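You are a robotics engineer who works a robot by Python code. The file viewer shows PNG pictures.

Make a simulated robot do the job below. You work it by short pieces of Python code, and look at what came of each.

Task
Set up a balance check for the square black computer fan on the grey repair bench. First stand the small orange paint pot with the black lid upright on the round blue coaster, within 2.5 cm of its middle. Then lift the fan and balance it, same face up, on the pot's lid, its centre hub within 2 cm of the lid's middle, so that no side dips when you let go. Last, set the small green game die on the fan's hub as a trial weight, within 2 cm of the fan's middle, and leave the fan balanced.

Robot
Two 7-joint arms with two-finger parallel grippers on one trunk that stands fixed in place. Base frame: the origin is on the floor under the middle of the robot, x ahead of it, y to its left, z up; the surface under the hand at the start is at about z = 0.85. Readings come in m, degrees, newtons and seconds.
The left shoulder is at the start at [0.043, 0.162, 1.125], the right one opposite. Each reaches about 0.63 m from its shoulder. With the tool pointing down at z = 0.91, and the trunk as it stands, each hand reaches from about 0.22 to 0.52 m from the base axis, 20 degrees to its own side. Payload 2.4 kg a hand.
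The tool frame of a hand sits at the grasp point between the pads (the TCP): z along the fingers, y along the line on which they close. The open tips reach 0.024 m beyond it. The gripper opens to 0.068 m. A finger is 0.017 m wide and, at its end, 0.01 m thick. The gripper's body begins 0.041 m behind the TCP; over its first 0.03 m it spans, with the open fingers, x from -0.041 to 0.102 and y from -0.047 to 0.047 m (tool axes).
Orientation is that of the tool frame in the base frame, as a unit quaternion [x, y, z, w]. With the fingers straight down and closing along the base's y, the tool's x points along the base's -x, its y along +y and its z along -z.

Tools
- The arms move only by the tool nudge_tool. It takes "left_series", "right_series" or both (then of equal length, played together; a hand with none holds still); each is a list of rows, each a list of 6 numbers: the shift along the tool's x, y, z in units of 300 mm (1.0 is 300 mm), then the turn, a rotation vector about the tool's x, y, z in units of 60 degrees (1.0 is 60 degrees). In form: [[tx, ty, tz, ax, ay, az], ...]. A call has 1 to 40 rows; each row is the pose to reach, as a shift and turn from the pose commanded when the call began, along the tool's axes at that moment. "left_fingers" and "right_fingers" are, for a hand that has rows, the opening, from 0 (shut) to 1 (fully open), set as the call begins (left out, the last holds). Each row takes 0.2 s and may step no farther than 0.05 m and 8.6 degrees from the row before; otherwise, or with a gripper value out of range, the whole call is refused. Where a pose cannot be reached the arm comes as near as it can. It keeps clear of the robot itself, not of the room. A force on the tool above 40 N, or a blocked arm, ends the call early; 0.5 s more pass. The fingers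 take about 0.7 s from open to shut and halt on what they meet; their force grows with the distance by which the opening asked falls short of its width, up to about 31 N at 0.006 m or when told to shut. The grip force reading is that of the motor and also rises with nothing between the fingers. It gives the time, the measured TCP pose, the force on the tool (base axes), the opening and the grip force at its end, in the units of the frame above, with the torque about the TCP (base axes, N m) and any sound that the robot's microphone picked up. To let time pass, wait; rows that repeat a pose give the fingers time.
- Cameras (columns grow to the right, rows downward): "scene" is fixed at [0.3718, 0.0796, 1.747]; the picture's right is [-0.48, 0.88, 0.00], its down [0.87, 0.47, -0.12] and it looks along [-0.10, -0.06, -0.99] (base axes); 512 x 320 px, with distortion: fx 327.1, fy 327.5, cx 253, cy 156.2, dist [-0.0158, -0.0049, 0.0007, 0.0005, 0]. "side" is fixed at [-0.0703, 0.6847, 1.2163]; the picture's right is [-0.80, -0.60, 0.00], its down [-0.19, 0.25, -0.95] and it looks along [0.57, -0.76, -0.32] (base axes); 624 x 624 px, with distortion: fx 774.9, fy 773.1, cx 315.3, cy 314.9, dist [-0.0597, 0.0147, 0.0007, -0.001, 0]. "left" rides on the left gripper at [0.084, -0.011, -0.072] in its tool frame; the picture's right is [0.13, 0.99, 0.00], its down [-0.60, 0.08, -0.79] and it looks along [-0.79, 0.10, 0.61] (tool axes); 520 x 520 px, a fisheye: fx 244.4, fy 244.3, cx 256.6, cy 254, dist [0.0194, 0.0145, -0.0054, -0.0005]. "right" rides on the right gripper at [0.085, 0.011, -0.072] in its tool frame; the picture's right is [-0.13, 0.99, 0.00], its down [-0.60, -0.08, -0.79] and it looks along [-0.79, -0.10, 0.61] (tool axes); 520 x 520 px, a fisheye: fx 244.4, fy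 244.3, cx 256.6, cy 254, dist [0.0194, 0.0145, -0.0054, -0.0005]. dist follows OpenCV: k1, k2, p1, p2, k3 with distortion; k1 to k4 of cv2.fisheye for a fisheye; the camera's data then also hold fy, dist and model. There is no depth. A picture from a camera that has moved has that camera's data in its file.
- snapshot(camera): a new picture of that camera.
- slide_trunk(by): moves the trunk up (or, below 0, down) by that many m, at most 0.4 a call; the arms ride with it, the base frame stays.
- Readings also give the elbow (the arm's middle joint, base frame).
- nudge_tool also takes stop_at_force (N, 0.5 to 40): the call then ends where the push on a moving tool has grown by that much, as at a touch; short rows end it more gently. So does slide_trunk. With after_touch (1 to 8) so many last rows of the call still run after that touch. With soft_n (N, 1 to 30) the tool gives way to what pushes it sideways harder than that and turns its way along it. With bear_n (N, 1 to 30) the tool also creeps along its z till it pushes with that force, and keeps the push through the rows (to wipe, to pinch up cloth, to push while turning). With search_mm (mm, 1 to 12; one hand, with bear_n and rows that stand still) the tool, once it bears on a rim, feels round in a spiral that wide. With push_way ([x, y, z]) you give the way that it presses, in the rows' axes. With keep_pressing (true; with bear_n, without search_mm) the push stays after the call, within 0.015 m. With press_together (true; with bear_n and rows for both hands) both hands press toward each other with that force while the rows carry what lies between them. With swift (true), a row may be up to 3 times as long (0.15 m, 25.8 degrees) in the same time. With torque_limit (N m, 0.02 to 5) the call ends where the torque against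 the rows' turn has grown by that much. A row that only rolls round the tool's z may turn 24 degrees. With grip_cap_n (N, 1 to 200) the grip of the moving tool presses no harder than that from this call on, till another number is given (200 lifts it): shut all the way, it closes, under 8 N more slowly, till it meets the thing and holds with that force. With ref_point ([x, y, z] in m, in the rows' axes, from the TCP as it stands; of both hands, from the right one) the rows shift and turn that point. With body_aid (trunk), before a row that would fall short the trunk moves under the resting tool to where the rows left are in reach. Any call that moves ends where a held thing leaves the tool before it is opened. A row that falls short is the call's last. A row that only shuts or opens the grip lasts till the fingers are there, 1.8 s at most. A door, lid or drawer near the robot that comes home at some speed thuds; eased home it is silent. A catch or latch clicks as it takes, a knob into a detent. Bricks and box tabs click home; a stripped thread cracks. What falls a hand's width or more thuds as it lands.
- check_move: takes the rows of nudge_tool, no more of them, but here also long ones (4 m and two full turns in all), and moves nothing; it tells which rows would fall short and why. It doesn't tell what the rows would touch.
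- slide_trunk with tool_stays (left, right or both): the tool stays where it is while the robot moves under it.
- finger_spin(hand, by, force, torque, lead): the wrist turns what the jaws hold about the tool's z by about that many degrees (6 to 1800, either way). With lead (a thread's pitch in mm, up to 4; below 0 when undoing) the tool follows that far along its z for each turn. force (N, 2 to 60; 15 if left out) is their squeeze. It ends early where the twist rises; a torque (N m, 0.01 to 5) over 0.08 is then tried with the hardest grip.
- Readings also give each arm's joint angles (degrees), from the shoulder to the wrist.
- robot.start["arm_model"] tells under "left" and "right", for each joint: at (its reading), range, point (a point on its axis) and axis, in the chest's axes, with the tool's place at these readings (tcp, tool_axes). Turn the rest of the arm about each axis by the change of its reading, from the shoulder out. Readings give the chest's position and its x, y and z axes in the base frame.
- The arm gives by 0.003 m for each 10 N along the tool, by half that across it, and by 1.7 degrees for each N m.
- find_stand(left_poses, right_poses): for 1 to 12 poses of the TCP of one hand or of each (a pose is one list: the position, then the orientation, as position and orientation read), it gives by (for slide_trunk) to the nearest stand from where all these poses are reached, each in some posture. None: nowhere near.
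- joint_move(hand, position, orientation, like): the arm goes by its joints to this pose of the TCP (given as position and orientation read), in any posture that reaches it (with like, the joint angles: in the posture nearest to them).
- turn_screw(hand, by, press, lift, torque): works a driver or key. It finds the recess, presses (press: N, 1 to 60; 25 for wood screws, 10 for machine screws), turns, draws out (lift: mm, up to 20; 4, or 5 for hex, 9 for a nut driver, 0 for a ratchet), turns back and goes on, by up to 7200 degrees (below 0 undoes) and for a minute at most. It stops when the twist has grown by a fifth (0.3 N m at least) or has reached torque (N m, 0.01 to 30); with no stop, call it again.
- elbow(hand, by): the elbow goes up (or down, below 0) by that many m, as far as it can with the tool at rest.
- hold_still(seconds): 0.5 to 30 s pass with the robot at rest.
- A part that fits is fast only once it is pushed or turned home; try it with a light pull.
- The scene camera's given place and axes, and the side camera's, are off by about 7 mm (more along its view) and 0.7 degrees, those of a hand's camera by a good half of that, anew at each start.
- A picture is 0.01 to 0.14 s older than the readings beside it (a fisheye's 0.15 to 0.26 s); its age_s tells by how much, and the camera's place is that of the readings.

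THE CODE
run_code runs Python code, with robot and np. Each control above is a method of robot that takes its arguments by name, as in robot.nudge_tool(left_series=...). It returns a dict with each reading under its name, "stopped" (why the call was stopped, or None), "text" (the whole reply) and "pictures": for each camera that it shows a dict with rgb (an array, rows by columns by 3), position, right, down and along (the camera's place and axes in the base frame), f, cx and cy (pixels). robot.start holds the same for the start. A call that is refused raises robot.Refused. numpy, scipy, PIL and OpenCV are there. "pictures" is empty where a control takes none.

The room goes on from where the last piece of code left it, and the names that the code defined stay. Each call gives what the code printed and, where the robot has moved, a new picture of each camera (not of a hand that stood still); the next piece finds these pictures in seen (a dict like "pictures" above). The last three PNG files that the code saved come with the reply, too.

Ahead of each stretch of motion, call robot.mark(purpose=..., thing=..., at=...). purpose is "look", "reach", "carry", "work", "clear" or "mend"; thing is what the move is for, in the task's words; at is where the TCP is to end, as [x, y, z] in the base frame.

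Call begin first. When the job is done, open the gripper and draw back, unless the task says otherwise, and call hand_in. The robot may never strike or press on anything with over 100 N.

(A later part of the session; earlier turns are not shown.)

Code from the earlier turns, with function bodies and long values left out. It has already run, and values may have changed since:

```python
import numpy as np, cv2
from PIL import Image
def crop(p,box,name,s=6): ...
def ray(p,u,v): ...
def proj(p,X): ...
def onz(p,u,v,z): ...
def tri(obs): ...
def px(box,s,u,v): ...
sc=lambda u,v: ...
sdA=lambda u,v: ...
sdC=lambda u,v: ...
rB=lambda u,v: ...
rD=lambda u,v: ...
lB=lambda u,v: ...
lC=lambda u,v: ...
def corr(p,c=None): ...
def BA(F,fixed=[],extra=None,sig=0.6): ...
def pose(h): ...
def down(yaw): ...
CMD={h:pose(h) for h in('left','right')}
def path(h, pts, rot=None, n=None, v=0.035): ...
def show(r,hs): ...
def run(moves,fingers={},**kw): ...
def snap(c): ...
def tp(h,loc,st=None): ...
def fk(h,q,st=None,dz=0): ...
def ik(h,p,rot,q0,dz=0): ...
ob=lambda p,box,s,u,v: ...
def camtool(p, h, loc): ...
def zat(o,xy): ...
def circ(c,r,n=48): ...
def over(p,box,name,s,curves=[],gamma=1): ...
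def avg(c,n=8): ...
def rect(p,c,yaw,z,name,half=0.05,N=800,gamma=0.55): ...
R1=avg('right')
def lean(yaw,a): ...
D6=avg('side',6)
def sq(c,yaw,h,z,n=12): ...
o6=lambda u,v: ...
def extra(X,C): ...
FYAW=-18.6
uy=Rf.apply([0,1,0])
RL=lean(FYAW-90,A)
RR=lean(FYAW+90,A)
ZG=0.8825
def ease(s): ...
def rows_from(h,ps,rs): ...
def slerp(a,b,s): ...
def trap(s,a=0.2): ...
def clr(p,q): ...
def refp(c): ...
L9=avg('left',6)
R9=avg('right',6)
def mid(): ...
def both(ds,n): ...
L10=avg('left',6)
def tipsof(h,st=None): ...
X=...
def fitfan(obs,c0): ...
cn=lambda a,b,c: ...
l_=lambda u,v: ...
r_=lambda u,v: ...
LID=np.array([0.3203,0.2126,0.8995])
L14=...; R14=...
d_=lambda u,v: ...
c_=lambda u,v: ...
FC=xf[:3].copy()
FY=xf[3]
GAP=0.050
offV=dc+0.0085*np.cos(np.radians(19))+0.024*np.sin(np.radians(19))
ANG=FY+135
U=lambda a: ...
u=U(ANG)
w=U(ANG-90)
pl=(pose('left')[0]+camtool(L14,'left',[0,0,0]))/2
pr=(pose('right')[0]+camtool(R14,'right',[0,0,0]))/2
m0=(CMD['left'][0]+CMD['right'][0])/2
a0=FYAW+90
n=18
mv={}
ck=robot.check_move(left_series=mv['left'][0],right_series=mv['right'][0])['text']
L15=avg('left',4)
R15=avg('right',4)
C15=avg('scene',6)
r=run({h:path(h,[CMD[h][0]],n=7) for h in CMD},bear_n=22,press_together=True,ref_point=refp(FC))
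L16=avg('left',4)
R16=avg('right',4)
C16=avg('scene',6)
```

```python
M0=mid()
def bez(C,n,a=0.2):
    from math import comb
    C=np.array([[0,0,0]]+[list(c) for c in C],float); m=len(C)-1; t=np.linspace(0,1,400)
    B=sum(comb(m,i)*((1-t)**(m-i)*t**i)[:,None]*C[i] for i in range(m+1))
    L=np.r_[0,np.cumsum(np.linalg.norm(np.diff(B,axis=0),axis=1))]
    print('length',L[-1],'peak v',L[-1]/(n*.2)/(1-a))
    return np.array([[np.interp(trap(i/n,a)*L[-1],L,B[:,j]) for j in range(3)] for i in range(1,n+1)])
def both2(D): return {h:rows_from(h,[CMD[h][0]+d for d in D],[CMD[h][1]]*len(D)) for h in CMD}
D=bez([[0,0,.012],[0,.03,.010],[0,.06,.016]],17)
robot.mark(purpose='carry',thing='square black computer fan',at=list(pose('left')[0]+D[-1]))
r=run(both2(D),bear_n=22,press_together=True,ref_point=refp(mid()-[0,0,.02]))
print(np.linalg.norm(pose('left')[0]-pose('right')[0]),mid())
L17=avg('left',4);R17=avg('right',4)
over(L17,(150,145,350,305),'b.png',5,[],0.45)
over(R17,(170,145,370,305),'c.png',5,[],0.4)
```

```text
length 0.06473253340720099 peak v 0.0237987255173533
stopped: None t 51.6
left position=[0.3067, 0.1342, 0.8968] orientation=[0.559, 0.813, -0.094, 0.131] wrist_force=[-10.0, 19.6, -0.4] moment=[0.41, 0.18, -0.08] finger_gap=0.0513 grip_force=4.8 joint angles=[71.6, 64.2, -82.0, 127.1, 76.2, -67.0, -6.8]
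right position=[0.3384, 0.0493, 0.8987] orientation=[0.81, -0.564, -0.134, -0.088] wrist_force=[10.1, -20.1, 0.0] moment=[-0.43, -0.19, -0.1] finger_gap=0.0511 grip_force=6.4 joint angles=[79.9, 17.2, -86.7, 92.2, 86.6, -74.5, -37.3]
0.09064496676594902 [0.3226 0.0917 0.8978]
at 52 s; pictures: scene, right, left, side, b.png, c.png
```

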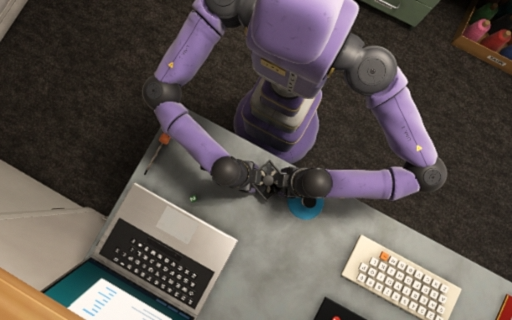

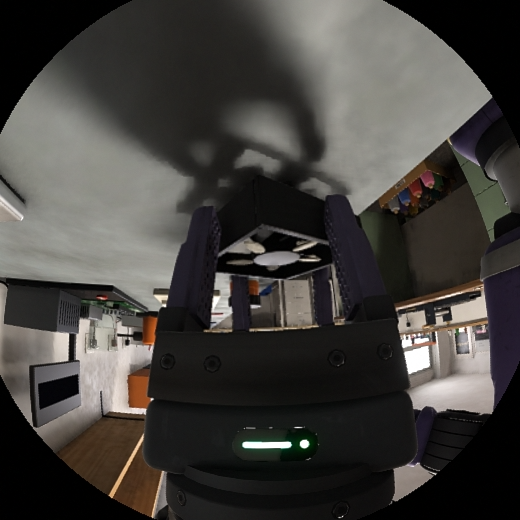

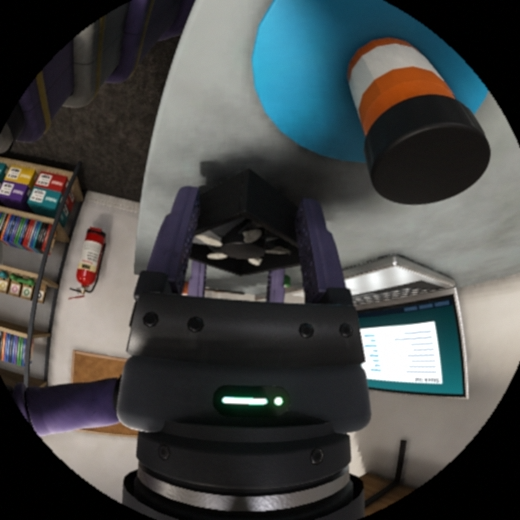

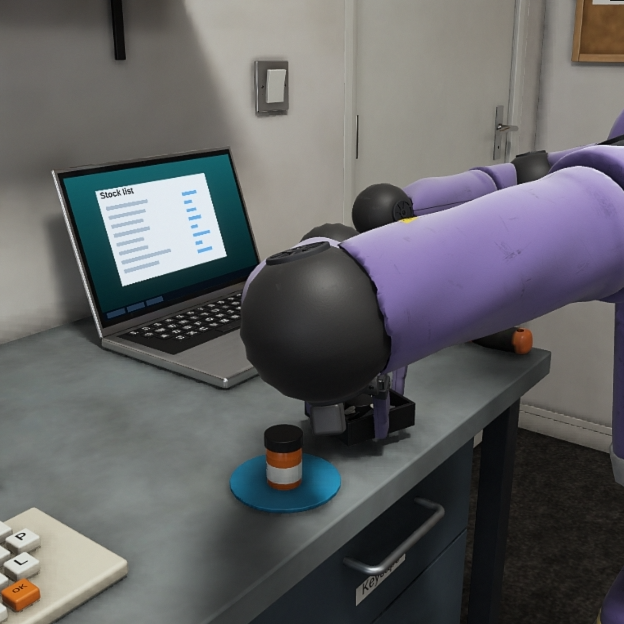

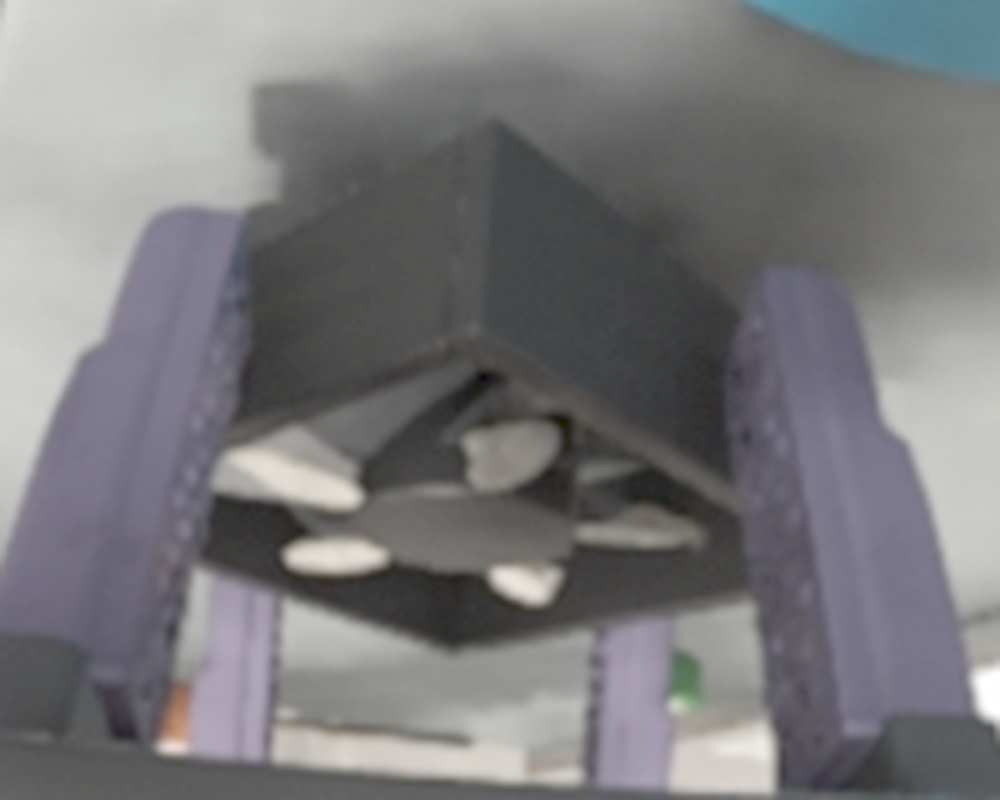

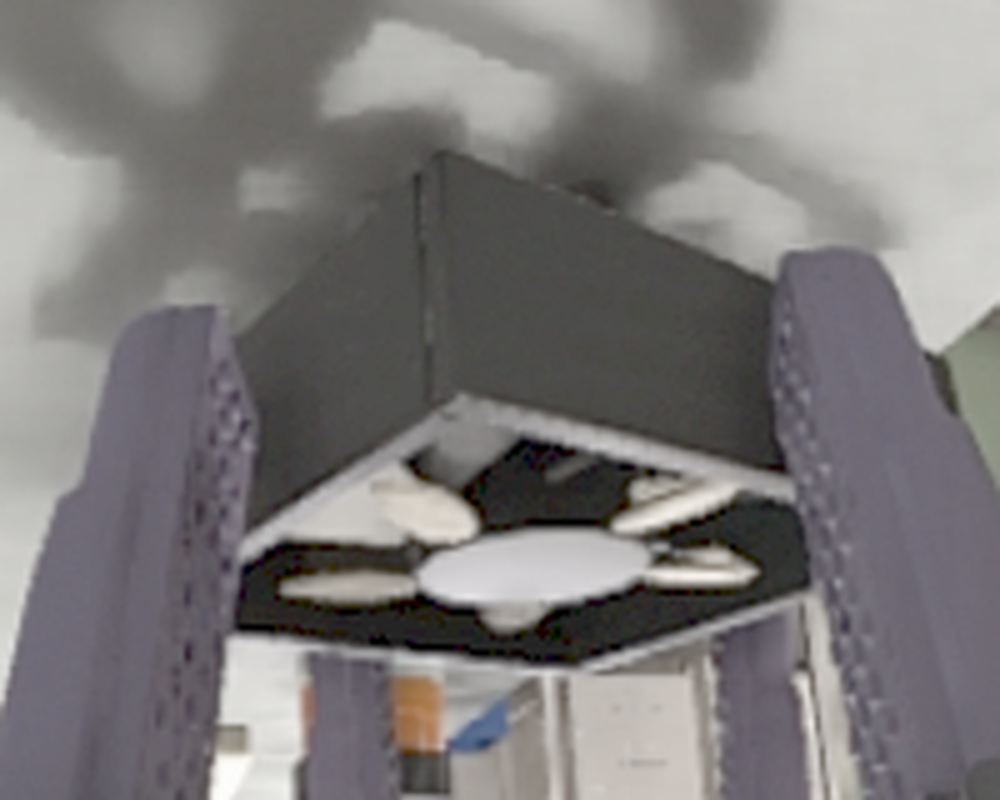

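```python
d=np.r_[LID[:2]-[0.3222,0.0917],0.043]
D=bez([[0,.005,.055],[0,.005,.054],[d[0],d[1]-.04,.046],d],36,0.12); print(D[2::3])
mv=both2(D); ck=robot.check_move(left_series=mv['left'][0],right_series=mv['right'][0])['text']; print(ck)
if 'every row' in ck and D[D[:,1]>.03][:,2].min()>.04:
    robot.mark(purpose='carry',thing='square black computer fan',at=list(pose('left')[0]+D[-1]))
    r=run(mv,bear_n=22,press_together=True,ref_point=refp(mid()-[0,0,.02]))
    print(np.linalg.norm(pose('left')[0]-pose('right')[0]),mid())
    L18=avg('left',4);R18=avg('right',4);D18=avg('side',4);C18=avg('scene',6)
    over(D18,(195,350,375,520),'a.png',6,[circ(LID,.017)],0.5)
    over(L18,(150,105,350,305),'b.png',5,[],0.45)
    over(R18,(170,105,370,305),'c.png',5,[],0.4)
```

```text
length 0.15527829067066928 peak v 0.0245073059770627
[[-0.      0.0005  0.0051]
 [-0.      0.002   0.0187]
 [-0.0001  0.0054  0.033 ]
 [-0.0003  0.0148  0.044 ]
 [-0.0005  0.0288  0.048 ]
 [-0.0009  0.0435  0.0486]
 [-0.0011  0.0582  0.0481]
 [-0.0014  0.0728  0.047 ]
 [-0.0016  0.0875  0.0458]
 [-0.0018  0.1021  0.0445]
 [-0.0019  0.1158  0.0434]
 [-0.0019  0.1209  0.043 ]]
every row is in reach
stopped: None t 59.3
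left position=[0.3044, 0.2559, 0.9416] orientation=[0.558, 0.814, -0.093, 0.132] wrist_force=[-8.5, 20.5, -1.0] moment=[0.45, 0.19, -0.02] finger_gap=0.0519 grip_force=5.4 joint angles=[73.4, 86.3, -74.2, 119.1, 97.4, -70.7, -38.6]
right position=[0.3381, 0.1701, 0.9404] orientation=[0.811, -0.563, -0.135, -0.087] wrist_force=[7.9, -20.3, -0.4] moment=[-0.44, -0.18, 0.02] finger_gap=0.0517 grip_force=7.3 joint angles=[85.4, -12.0, -83.0, 63.0, 88.6, -78.8, -37.1]
0.09218877372001431 [0.3213 0.213  0.941 ]
at 59 s; pictures: scene, right, left, side, a.png, b.png, c.png
```

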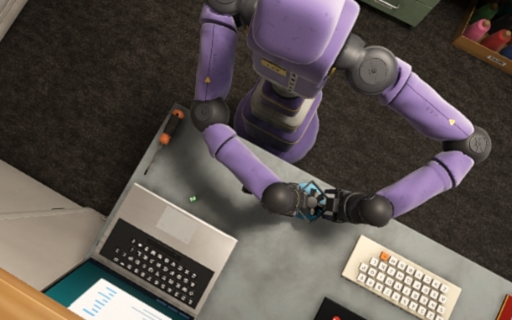

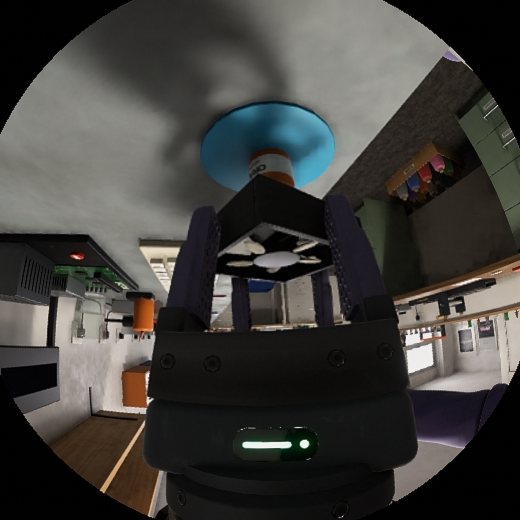

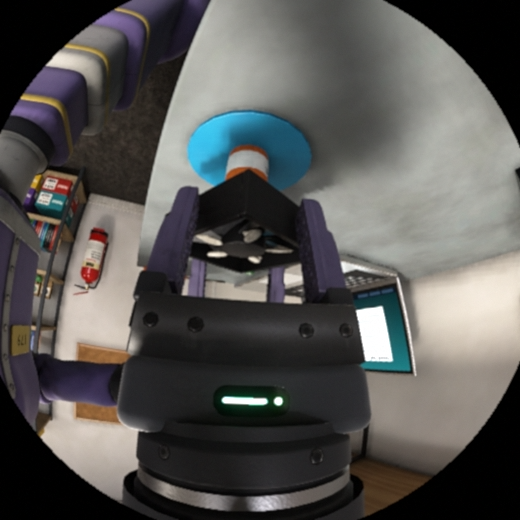

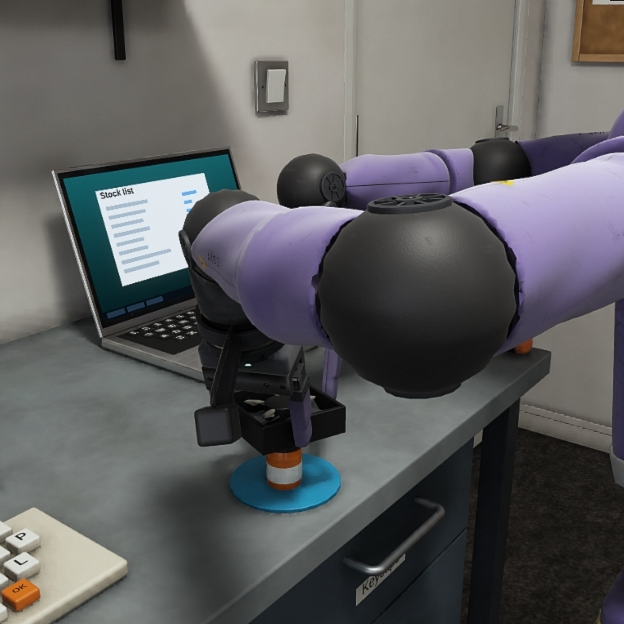

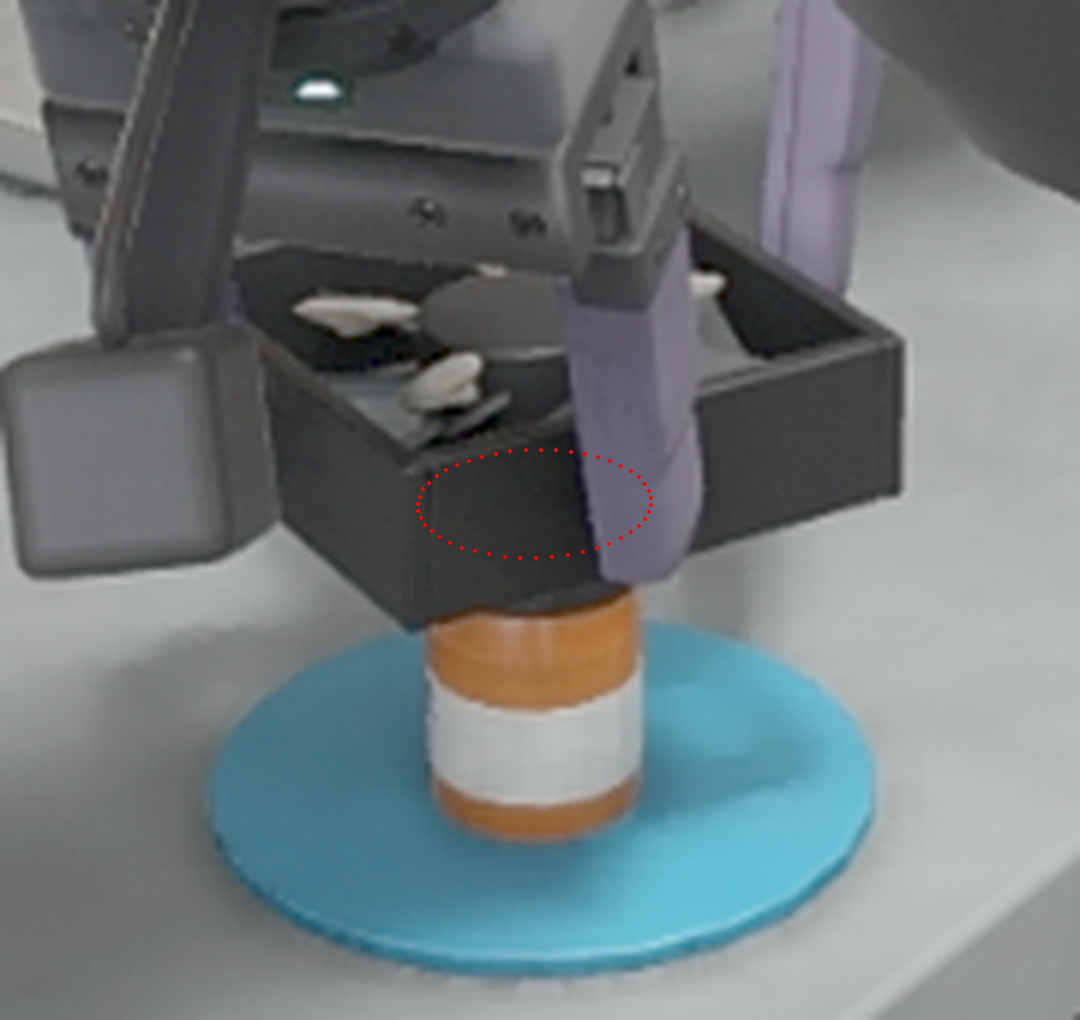

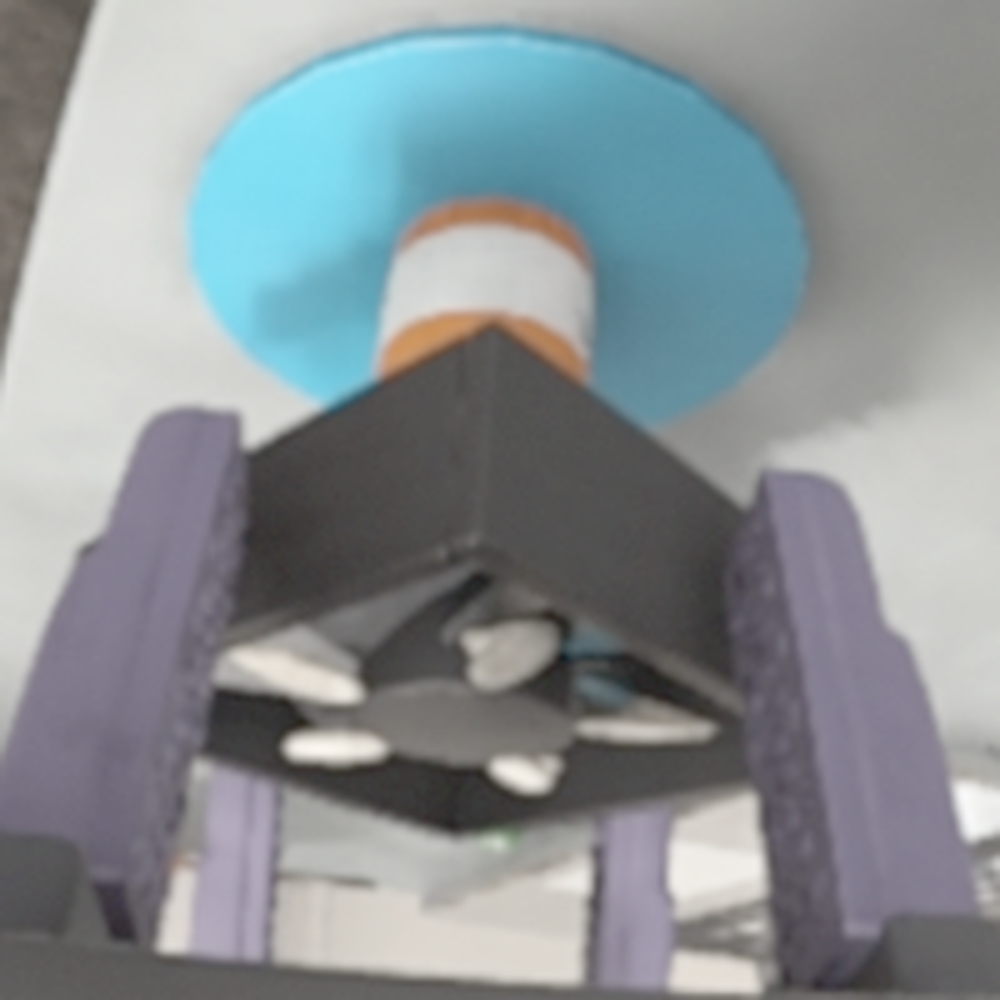

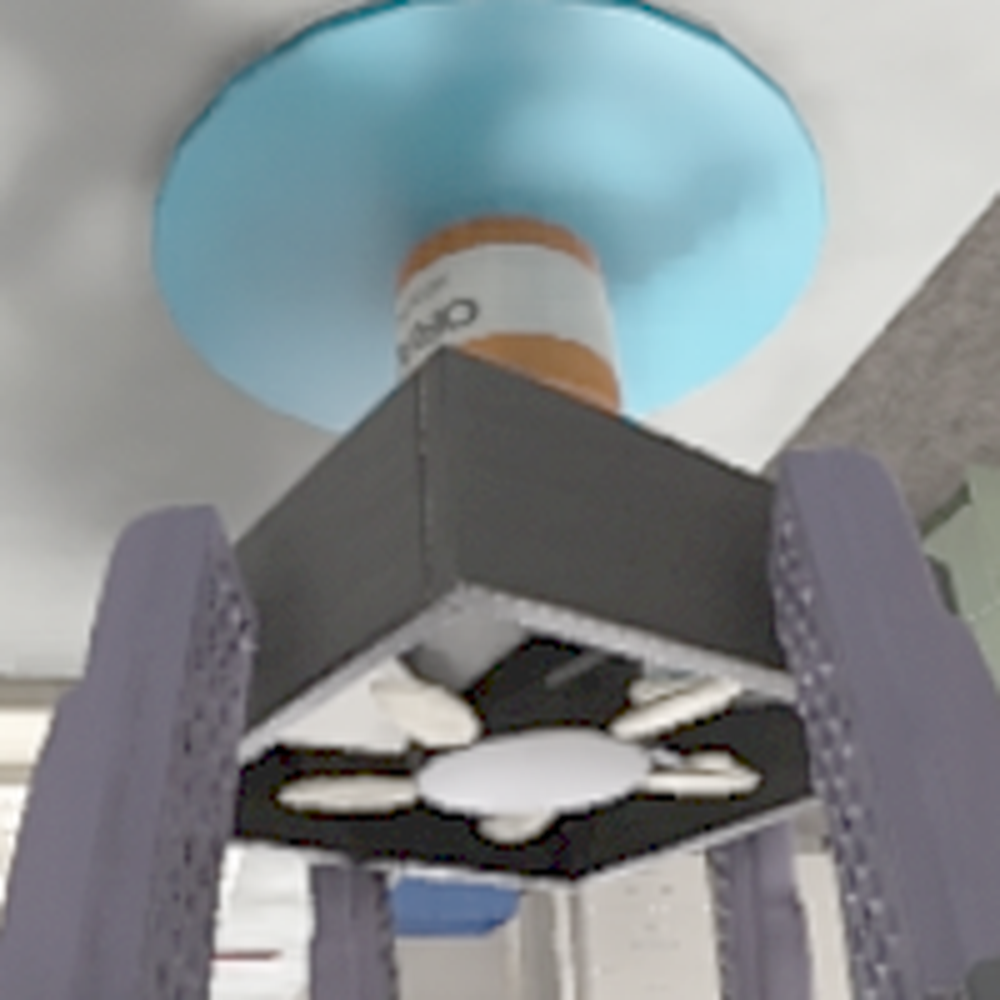

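```python
d_=lambda u,v:ob(D18,(195,350),6,u,v); l_=lambda u,v:ob(L18,(150,105),5,u,v); r_=lambda u,v:ob(R18,(170,105),5,u,v)
obs=[(cn(-1,1,-1),d_(412,635)),(cn(-1,1,1),d_(408,468)),(cn(-1,-1,1),d_(906,339)),(cn(-1,-1,-1),d_(902,495)),([0,0,.0103],d_(519,311)),
(cn(-1,1,-1),l_(494,320)),(cn(-1,1,1),l_(471,537)),(cn(1,-1,1),l_(456,838)),([0,0,.0103],l_(463,724))]
xf=fitfan(obs,[.32,.213,.92])
xr=fitfan(obs+[(cn(1,-1,-1),r_(442,344)),(cn(1,-1,1),r_(461,580)),(cn(-1,1,1),r_(575,886)),([0,0,.0103],r_(535,774))],[.32,.213,.92])
over(C18,(280,175,340,230),'a.png',12,[circ(xf[:3]+[0,0,.0103],.0144)],0.6)
over(C15,(280,175,340,230),'b.png',12,[circ(LID,.017)],0.6)
over(L17,(330,20,510,220),'c.png',5,[circ(LID,.017)],0.5)
```

```text
fan [  0.3218   0.2131   0.9195 -20.4214   0.5709   1.3605] res [ 0.1 -0.8  0.5 -0.4  0.2 -0.   0.2  0.   0.5  0.1  0.2 -1.4  0.3  0.1
  0.3  0.1  0.1  0.1]
fan [  0.3196   0.2136   0.9201 -22.173    1.0497   0.7589] res [-0.  -0.6 -0.  -0.3  1.5  0.2  1.8  0.4  1.9  0.3 -0.3 -2.2  0.4 -0.3
 -3.7  0.2 -2.6  0.2 -0.3 -0.9 -1.2  0.3 -4.7  2.3 -3.   1.4]
at 59 s; pictures: a.png, b.png, c.png
```

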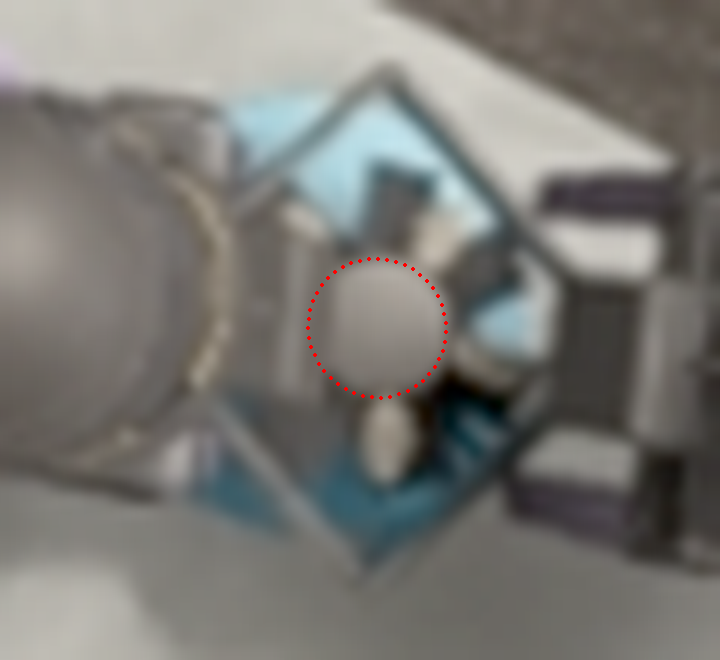

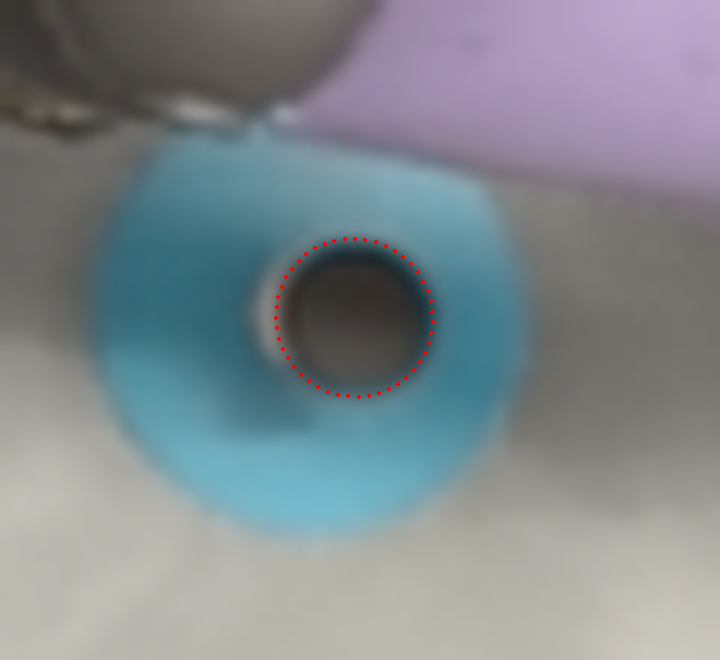

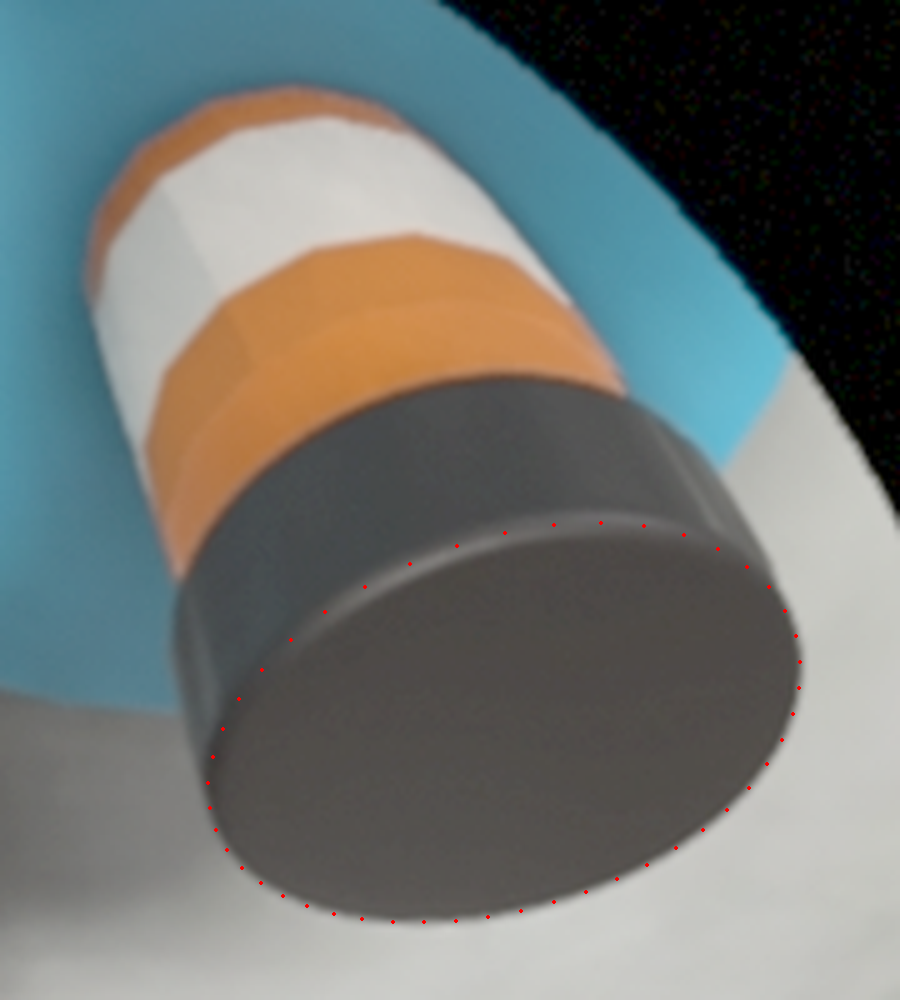

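```python
D=bez([[-.001,-.0005,-.0088]],7,0.3); D=np.r_[D,[D[-1]]*3]
robot.mark(purpose='carry',thing='square black computer fan',at=list(pose('left')[0]+D[-1]))
r=run(both2(D),bear_n=14,press_together=True,ref_point=refp(mid()-[0,0,.02]))
print(r.get('left_mean force'),r.get('right_mean force'),mid())
L19=avg('left',4);R19=avg('right',4);D19=avg('side',4)
over(D19,(195,350,375,520),'a.png',6,[sq(LID,-20.5,.0398,LID[2])],0.5)
over(L19,(150,105,350,305),'b.png',5,[],0.45)
```

```text
length 0.008870738413458111 peak v 0.009051773891283787
stopped: None t 61.4
left position=[0.3023, 0.2557, 0.9341] orientation=[0.558, 0.812, -0.097, 0.137] wrist_force=[-6.0, 12.8, 2.7] moment=[0.23, 0.09, -0.1] finger_gap=0.0517 grip_force=6.6 joint angles=[72.1, 86.6, -74.9, 118.8, 97.1, -68.5, -39.6]
right position=[0.3362, 0.17, 0.9342] orientation=[0.809, -0.563, -0.139, -0.092] wrist_force=[6.3, -13.2, 5.3] moment=[-0.16, -0.14, -0.09] finger_gap=0.0519 grip_force=7.4 joint angles=[84.2, -11.5, -83.3, 63.6, 88.0, -77.7, -37.2]
[-6.02, 12.4, 4.38] [6.55, -11.04, 5.28] [0.3193 0.2128 0.9342]
at 61 s; pictures: scene, right, left, side, a.png, b.png
```

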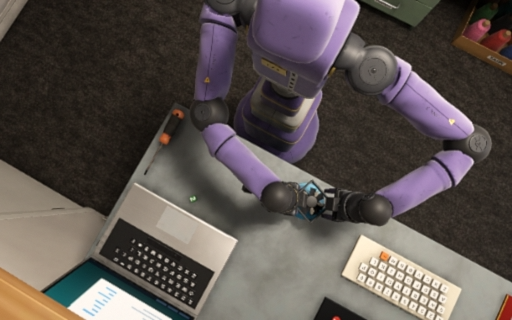

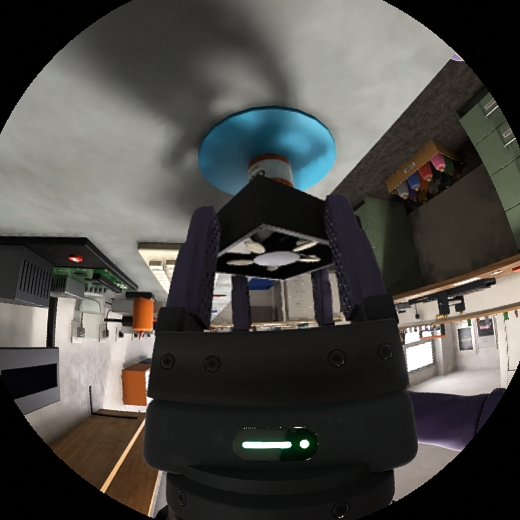

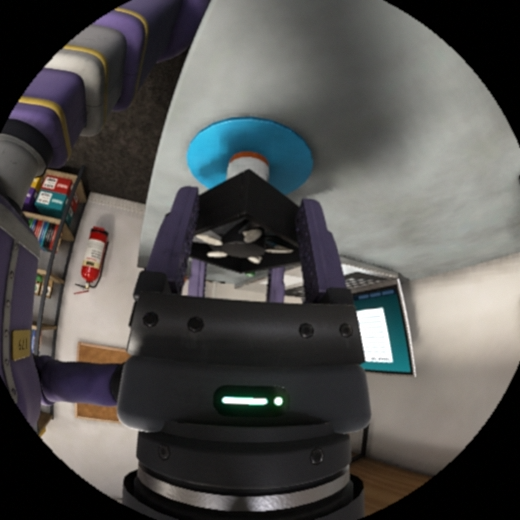

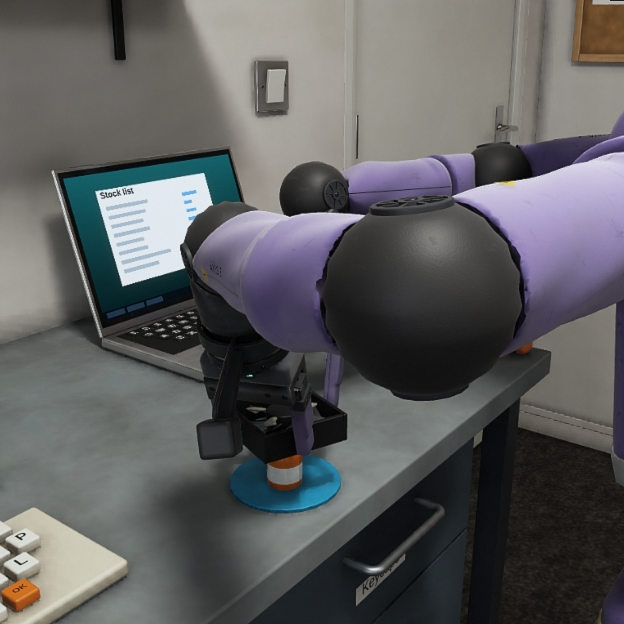

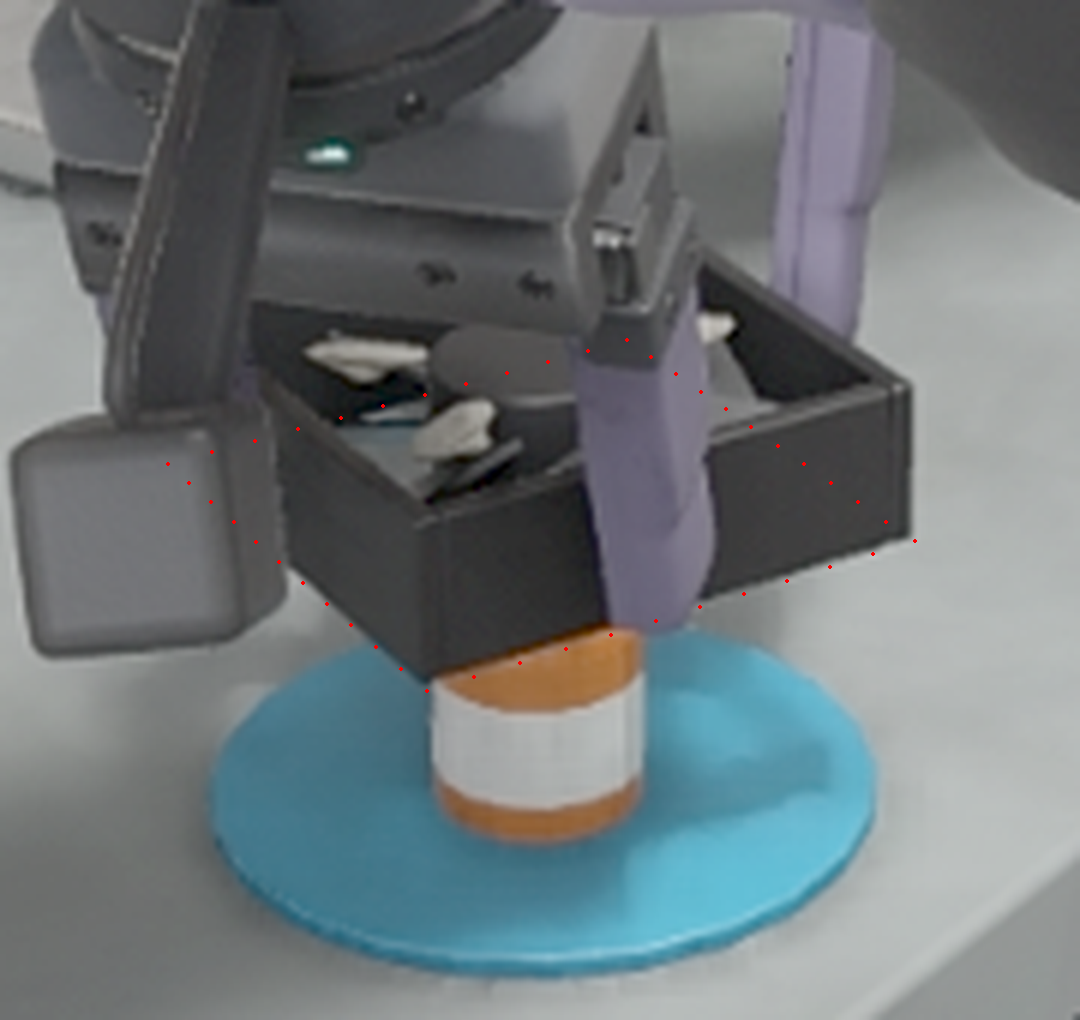

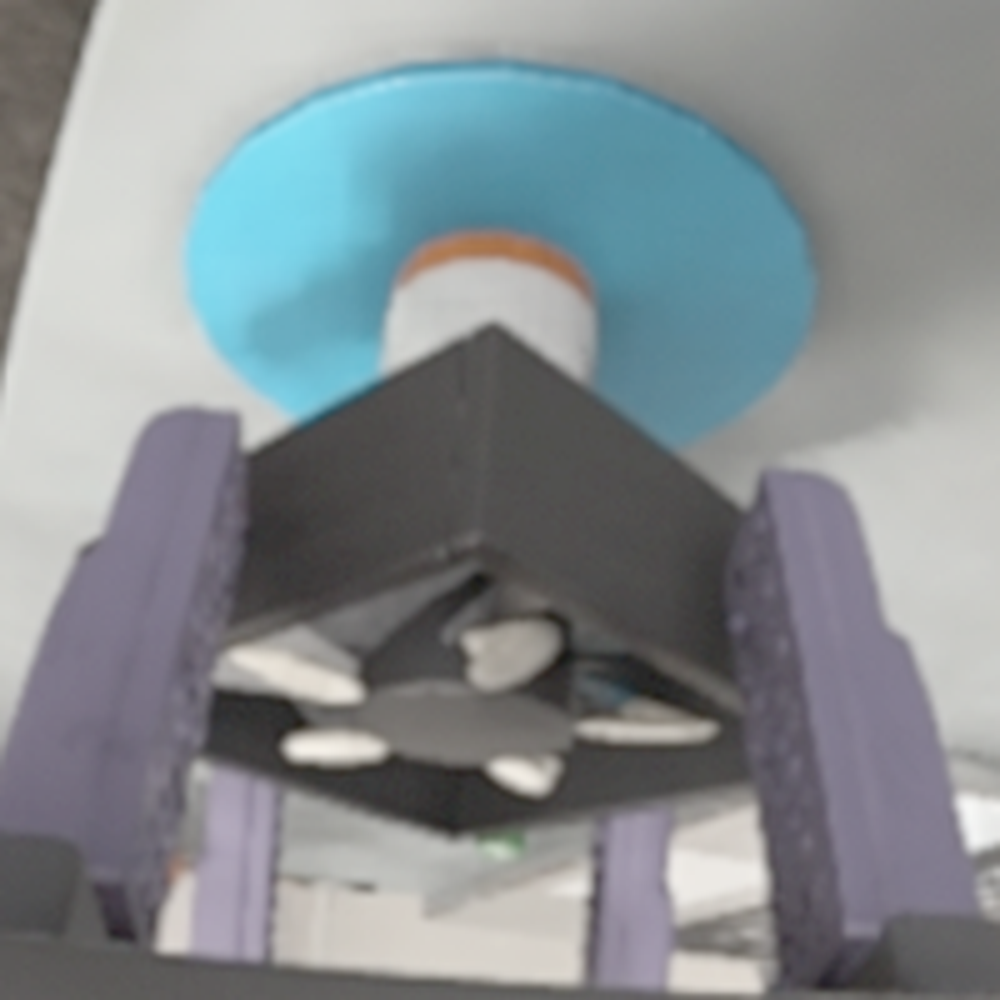

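```python
prof=[(.0004,.0003),(.001,.0007),(.0018,.001),(.0027,.0011),(.0038,.0011),(.0052,.0011),(.0075,.0011),(.011,.0011),(.016,.0011),(.021,.0011),(.024,.0011)]
mv={h:rows_from(h,[CMD[h][0]+sg*u*a+[0,0,b] for a,b in prof],[CMD[h][1]]*len(prof)) for h,sg in(('left',1),('right',-1))}
robot.mark(purpose='clear',thing='square black computer fan',at=list(pose('left')[0]+u*.022))
r=run(mv)
L20=avg('left',4);R20=avg('right',4);D20=avg('side',4);C20=avg('scene',8)
for h,p in(('left',L20),('right',R20)): print(h,CMD[h][0],pose(h)[0],camtool(p,h,[0,0,0]))
over(D20,(195,350,375,520),'a.png',6,[sq(LID,-20.5,.0398,LID[2])],0.5)
over(L20,(150,105,350,305),'b.png',5,[],0.45)
over(C20,(280,175,340,230),'c.png',12,[circ(LID+[0,0,.0225],.0144)],0.6)
```

```text
stopped: stopped in row 9 (left hand): the held thing left the tool; the commanded pose is now the measured one t 63.6
left position=[0.3, 0.2625, 0.9328] orientation=[0.557, 0.812, -0.1, 0.142] wrist_force=[-0.3, 0.5, 1.4] moment=[0.0, 0.03, 0.02] finger_gap=0.0488 grip_force=0.0 joint angles=[71.5, 88.3, -75.0, 118.6, 98.4, -67.5, -42.0]
right position=[0.3368, 0.1635, 0.9349] orientation=[0.81, -0.56, -0.143, -0.093] wrist_force=[-0.2, -0.4, -0.7] moment=[0.03, 0.0, -0.01] finger_gap=0.0501 grip_force=0.0 joint angles=[83.8, -9.7, -83.1, 65.5, 88.2, -77.7, -37.5]
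left [0.3    0.2625 0.9328] [0.3    0.2625 0.9328] [0.3006 0.2624 0.9333]
right [0.3368 0.1635 0.9349] [0.3368 0.1635 0.9349] [0.3366 0.1641 0.935 ]
at 64 s; pictures: scene, right, left, side, a.png, b.png, c.png
```

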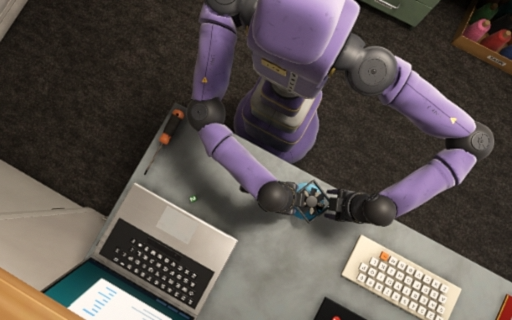

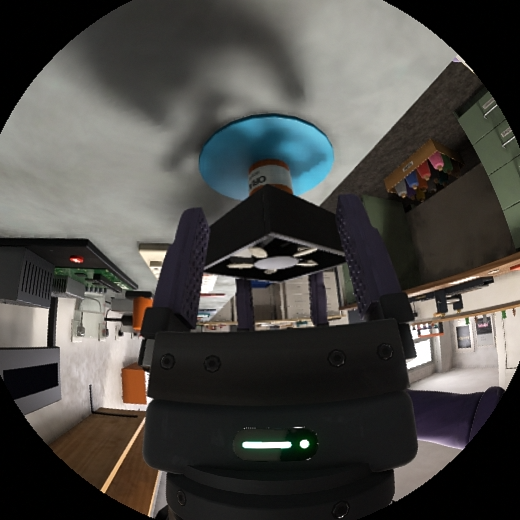

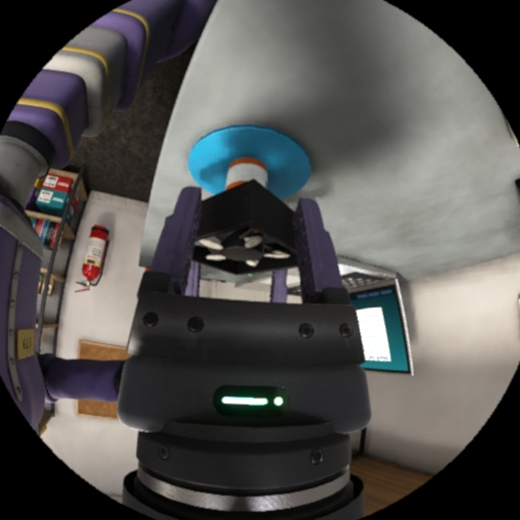

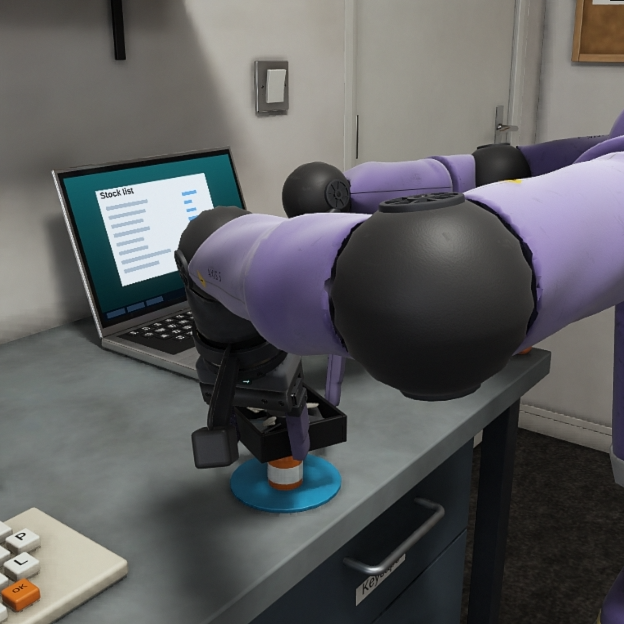

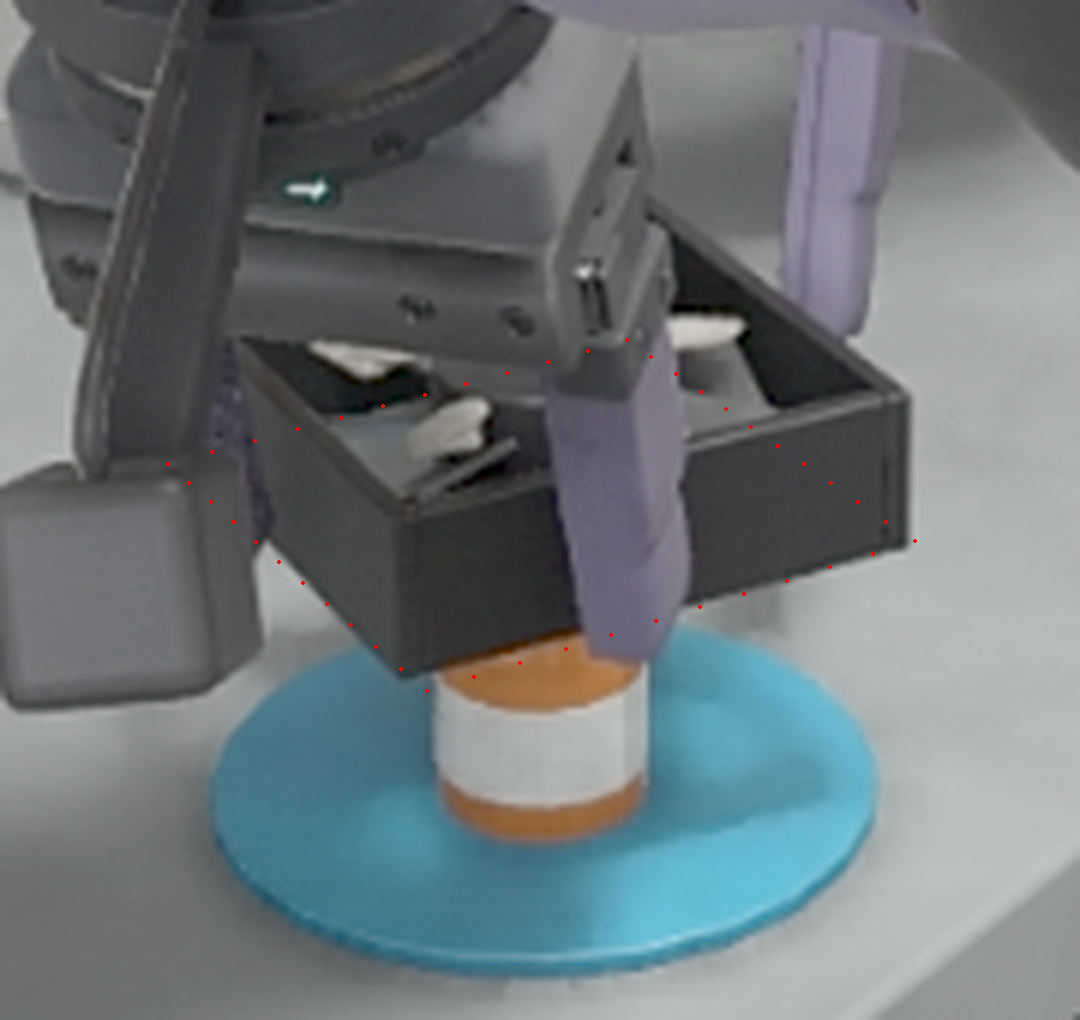

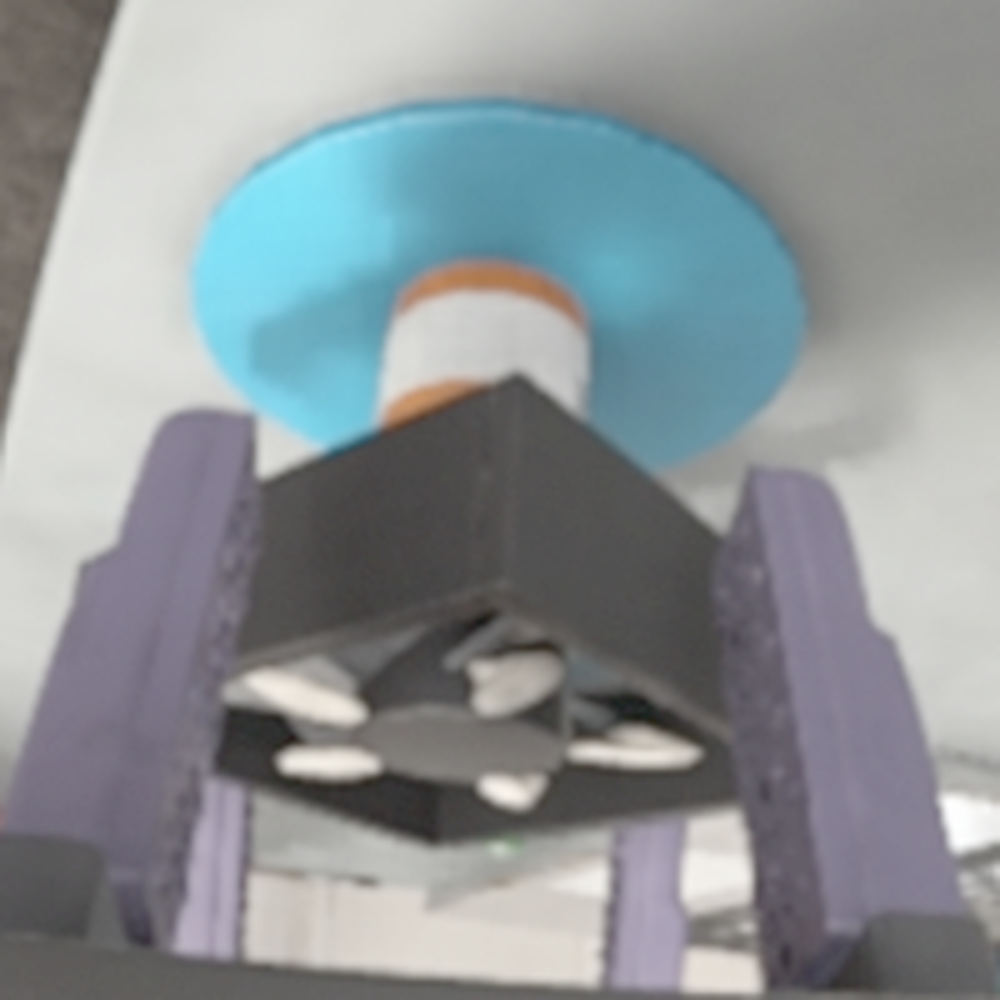

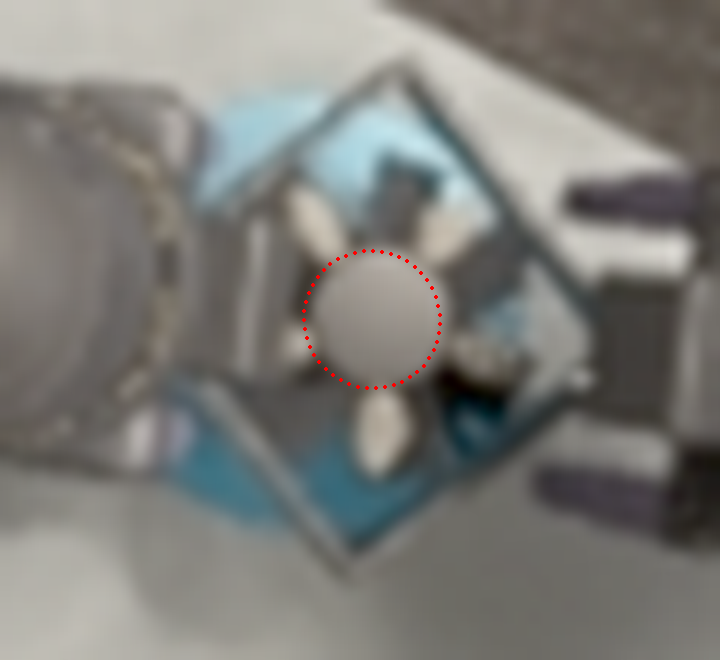

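```python
DIE=X['die'].copy(); print(DIE)
DY=-37
ims=[]
for p in(R1,D6,C20,L9,R9,L10):
    c=proj(corr(p),DIE-[0,0,.008])[0].round().astype(int)
    over(p,(c[0]-20,c[1]-20,c[0]+20,c[1]+20),'t.png',10,[sq(DIE,DY,.008,.866,2),sq(DIE,DY,.008,.85,2)],0.7); ims.append(np.array(Image.open('t.png')))
Image.fromarray(np.vstack([np.hstack(ims[:3]),np.hstack(ims[3:])])).save('t.png')
for h in CMD: CMD[h]=pose(h)
pl,pr=CMD['left'][0],CMD['right'][0]
m1={'left':path('left',[pl+u*.025,pl+u*.025+[0,0,.06]],n=6),'right':path('right',[pr-u*.03,pr-u*.05+[0,-.02,.06]],n=6)}
print(robot.check_move(left_series=m1['left'][0],right_series=m1['right'][0])['text'])
Image.fromarray(np.hstack([snap('right')['rgb'],snap('left')['rgb']])).save('b.png')
```

```text
[ 0.4632 -0.0636  0.8657]
every row is in reach
at 64 s; pictures: scene, side, t.png, b.png
```

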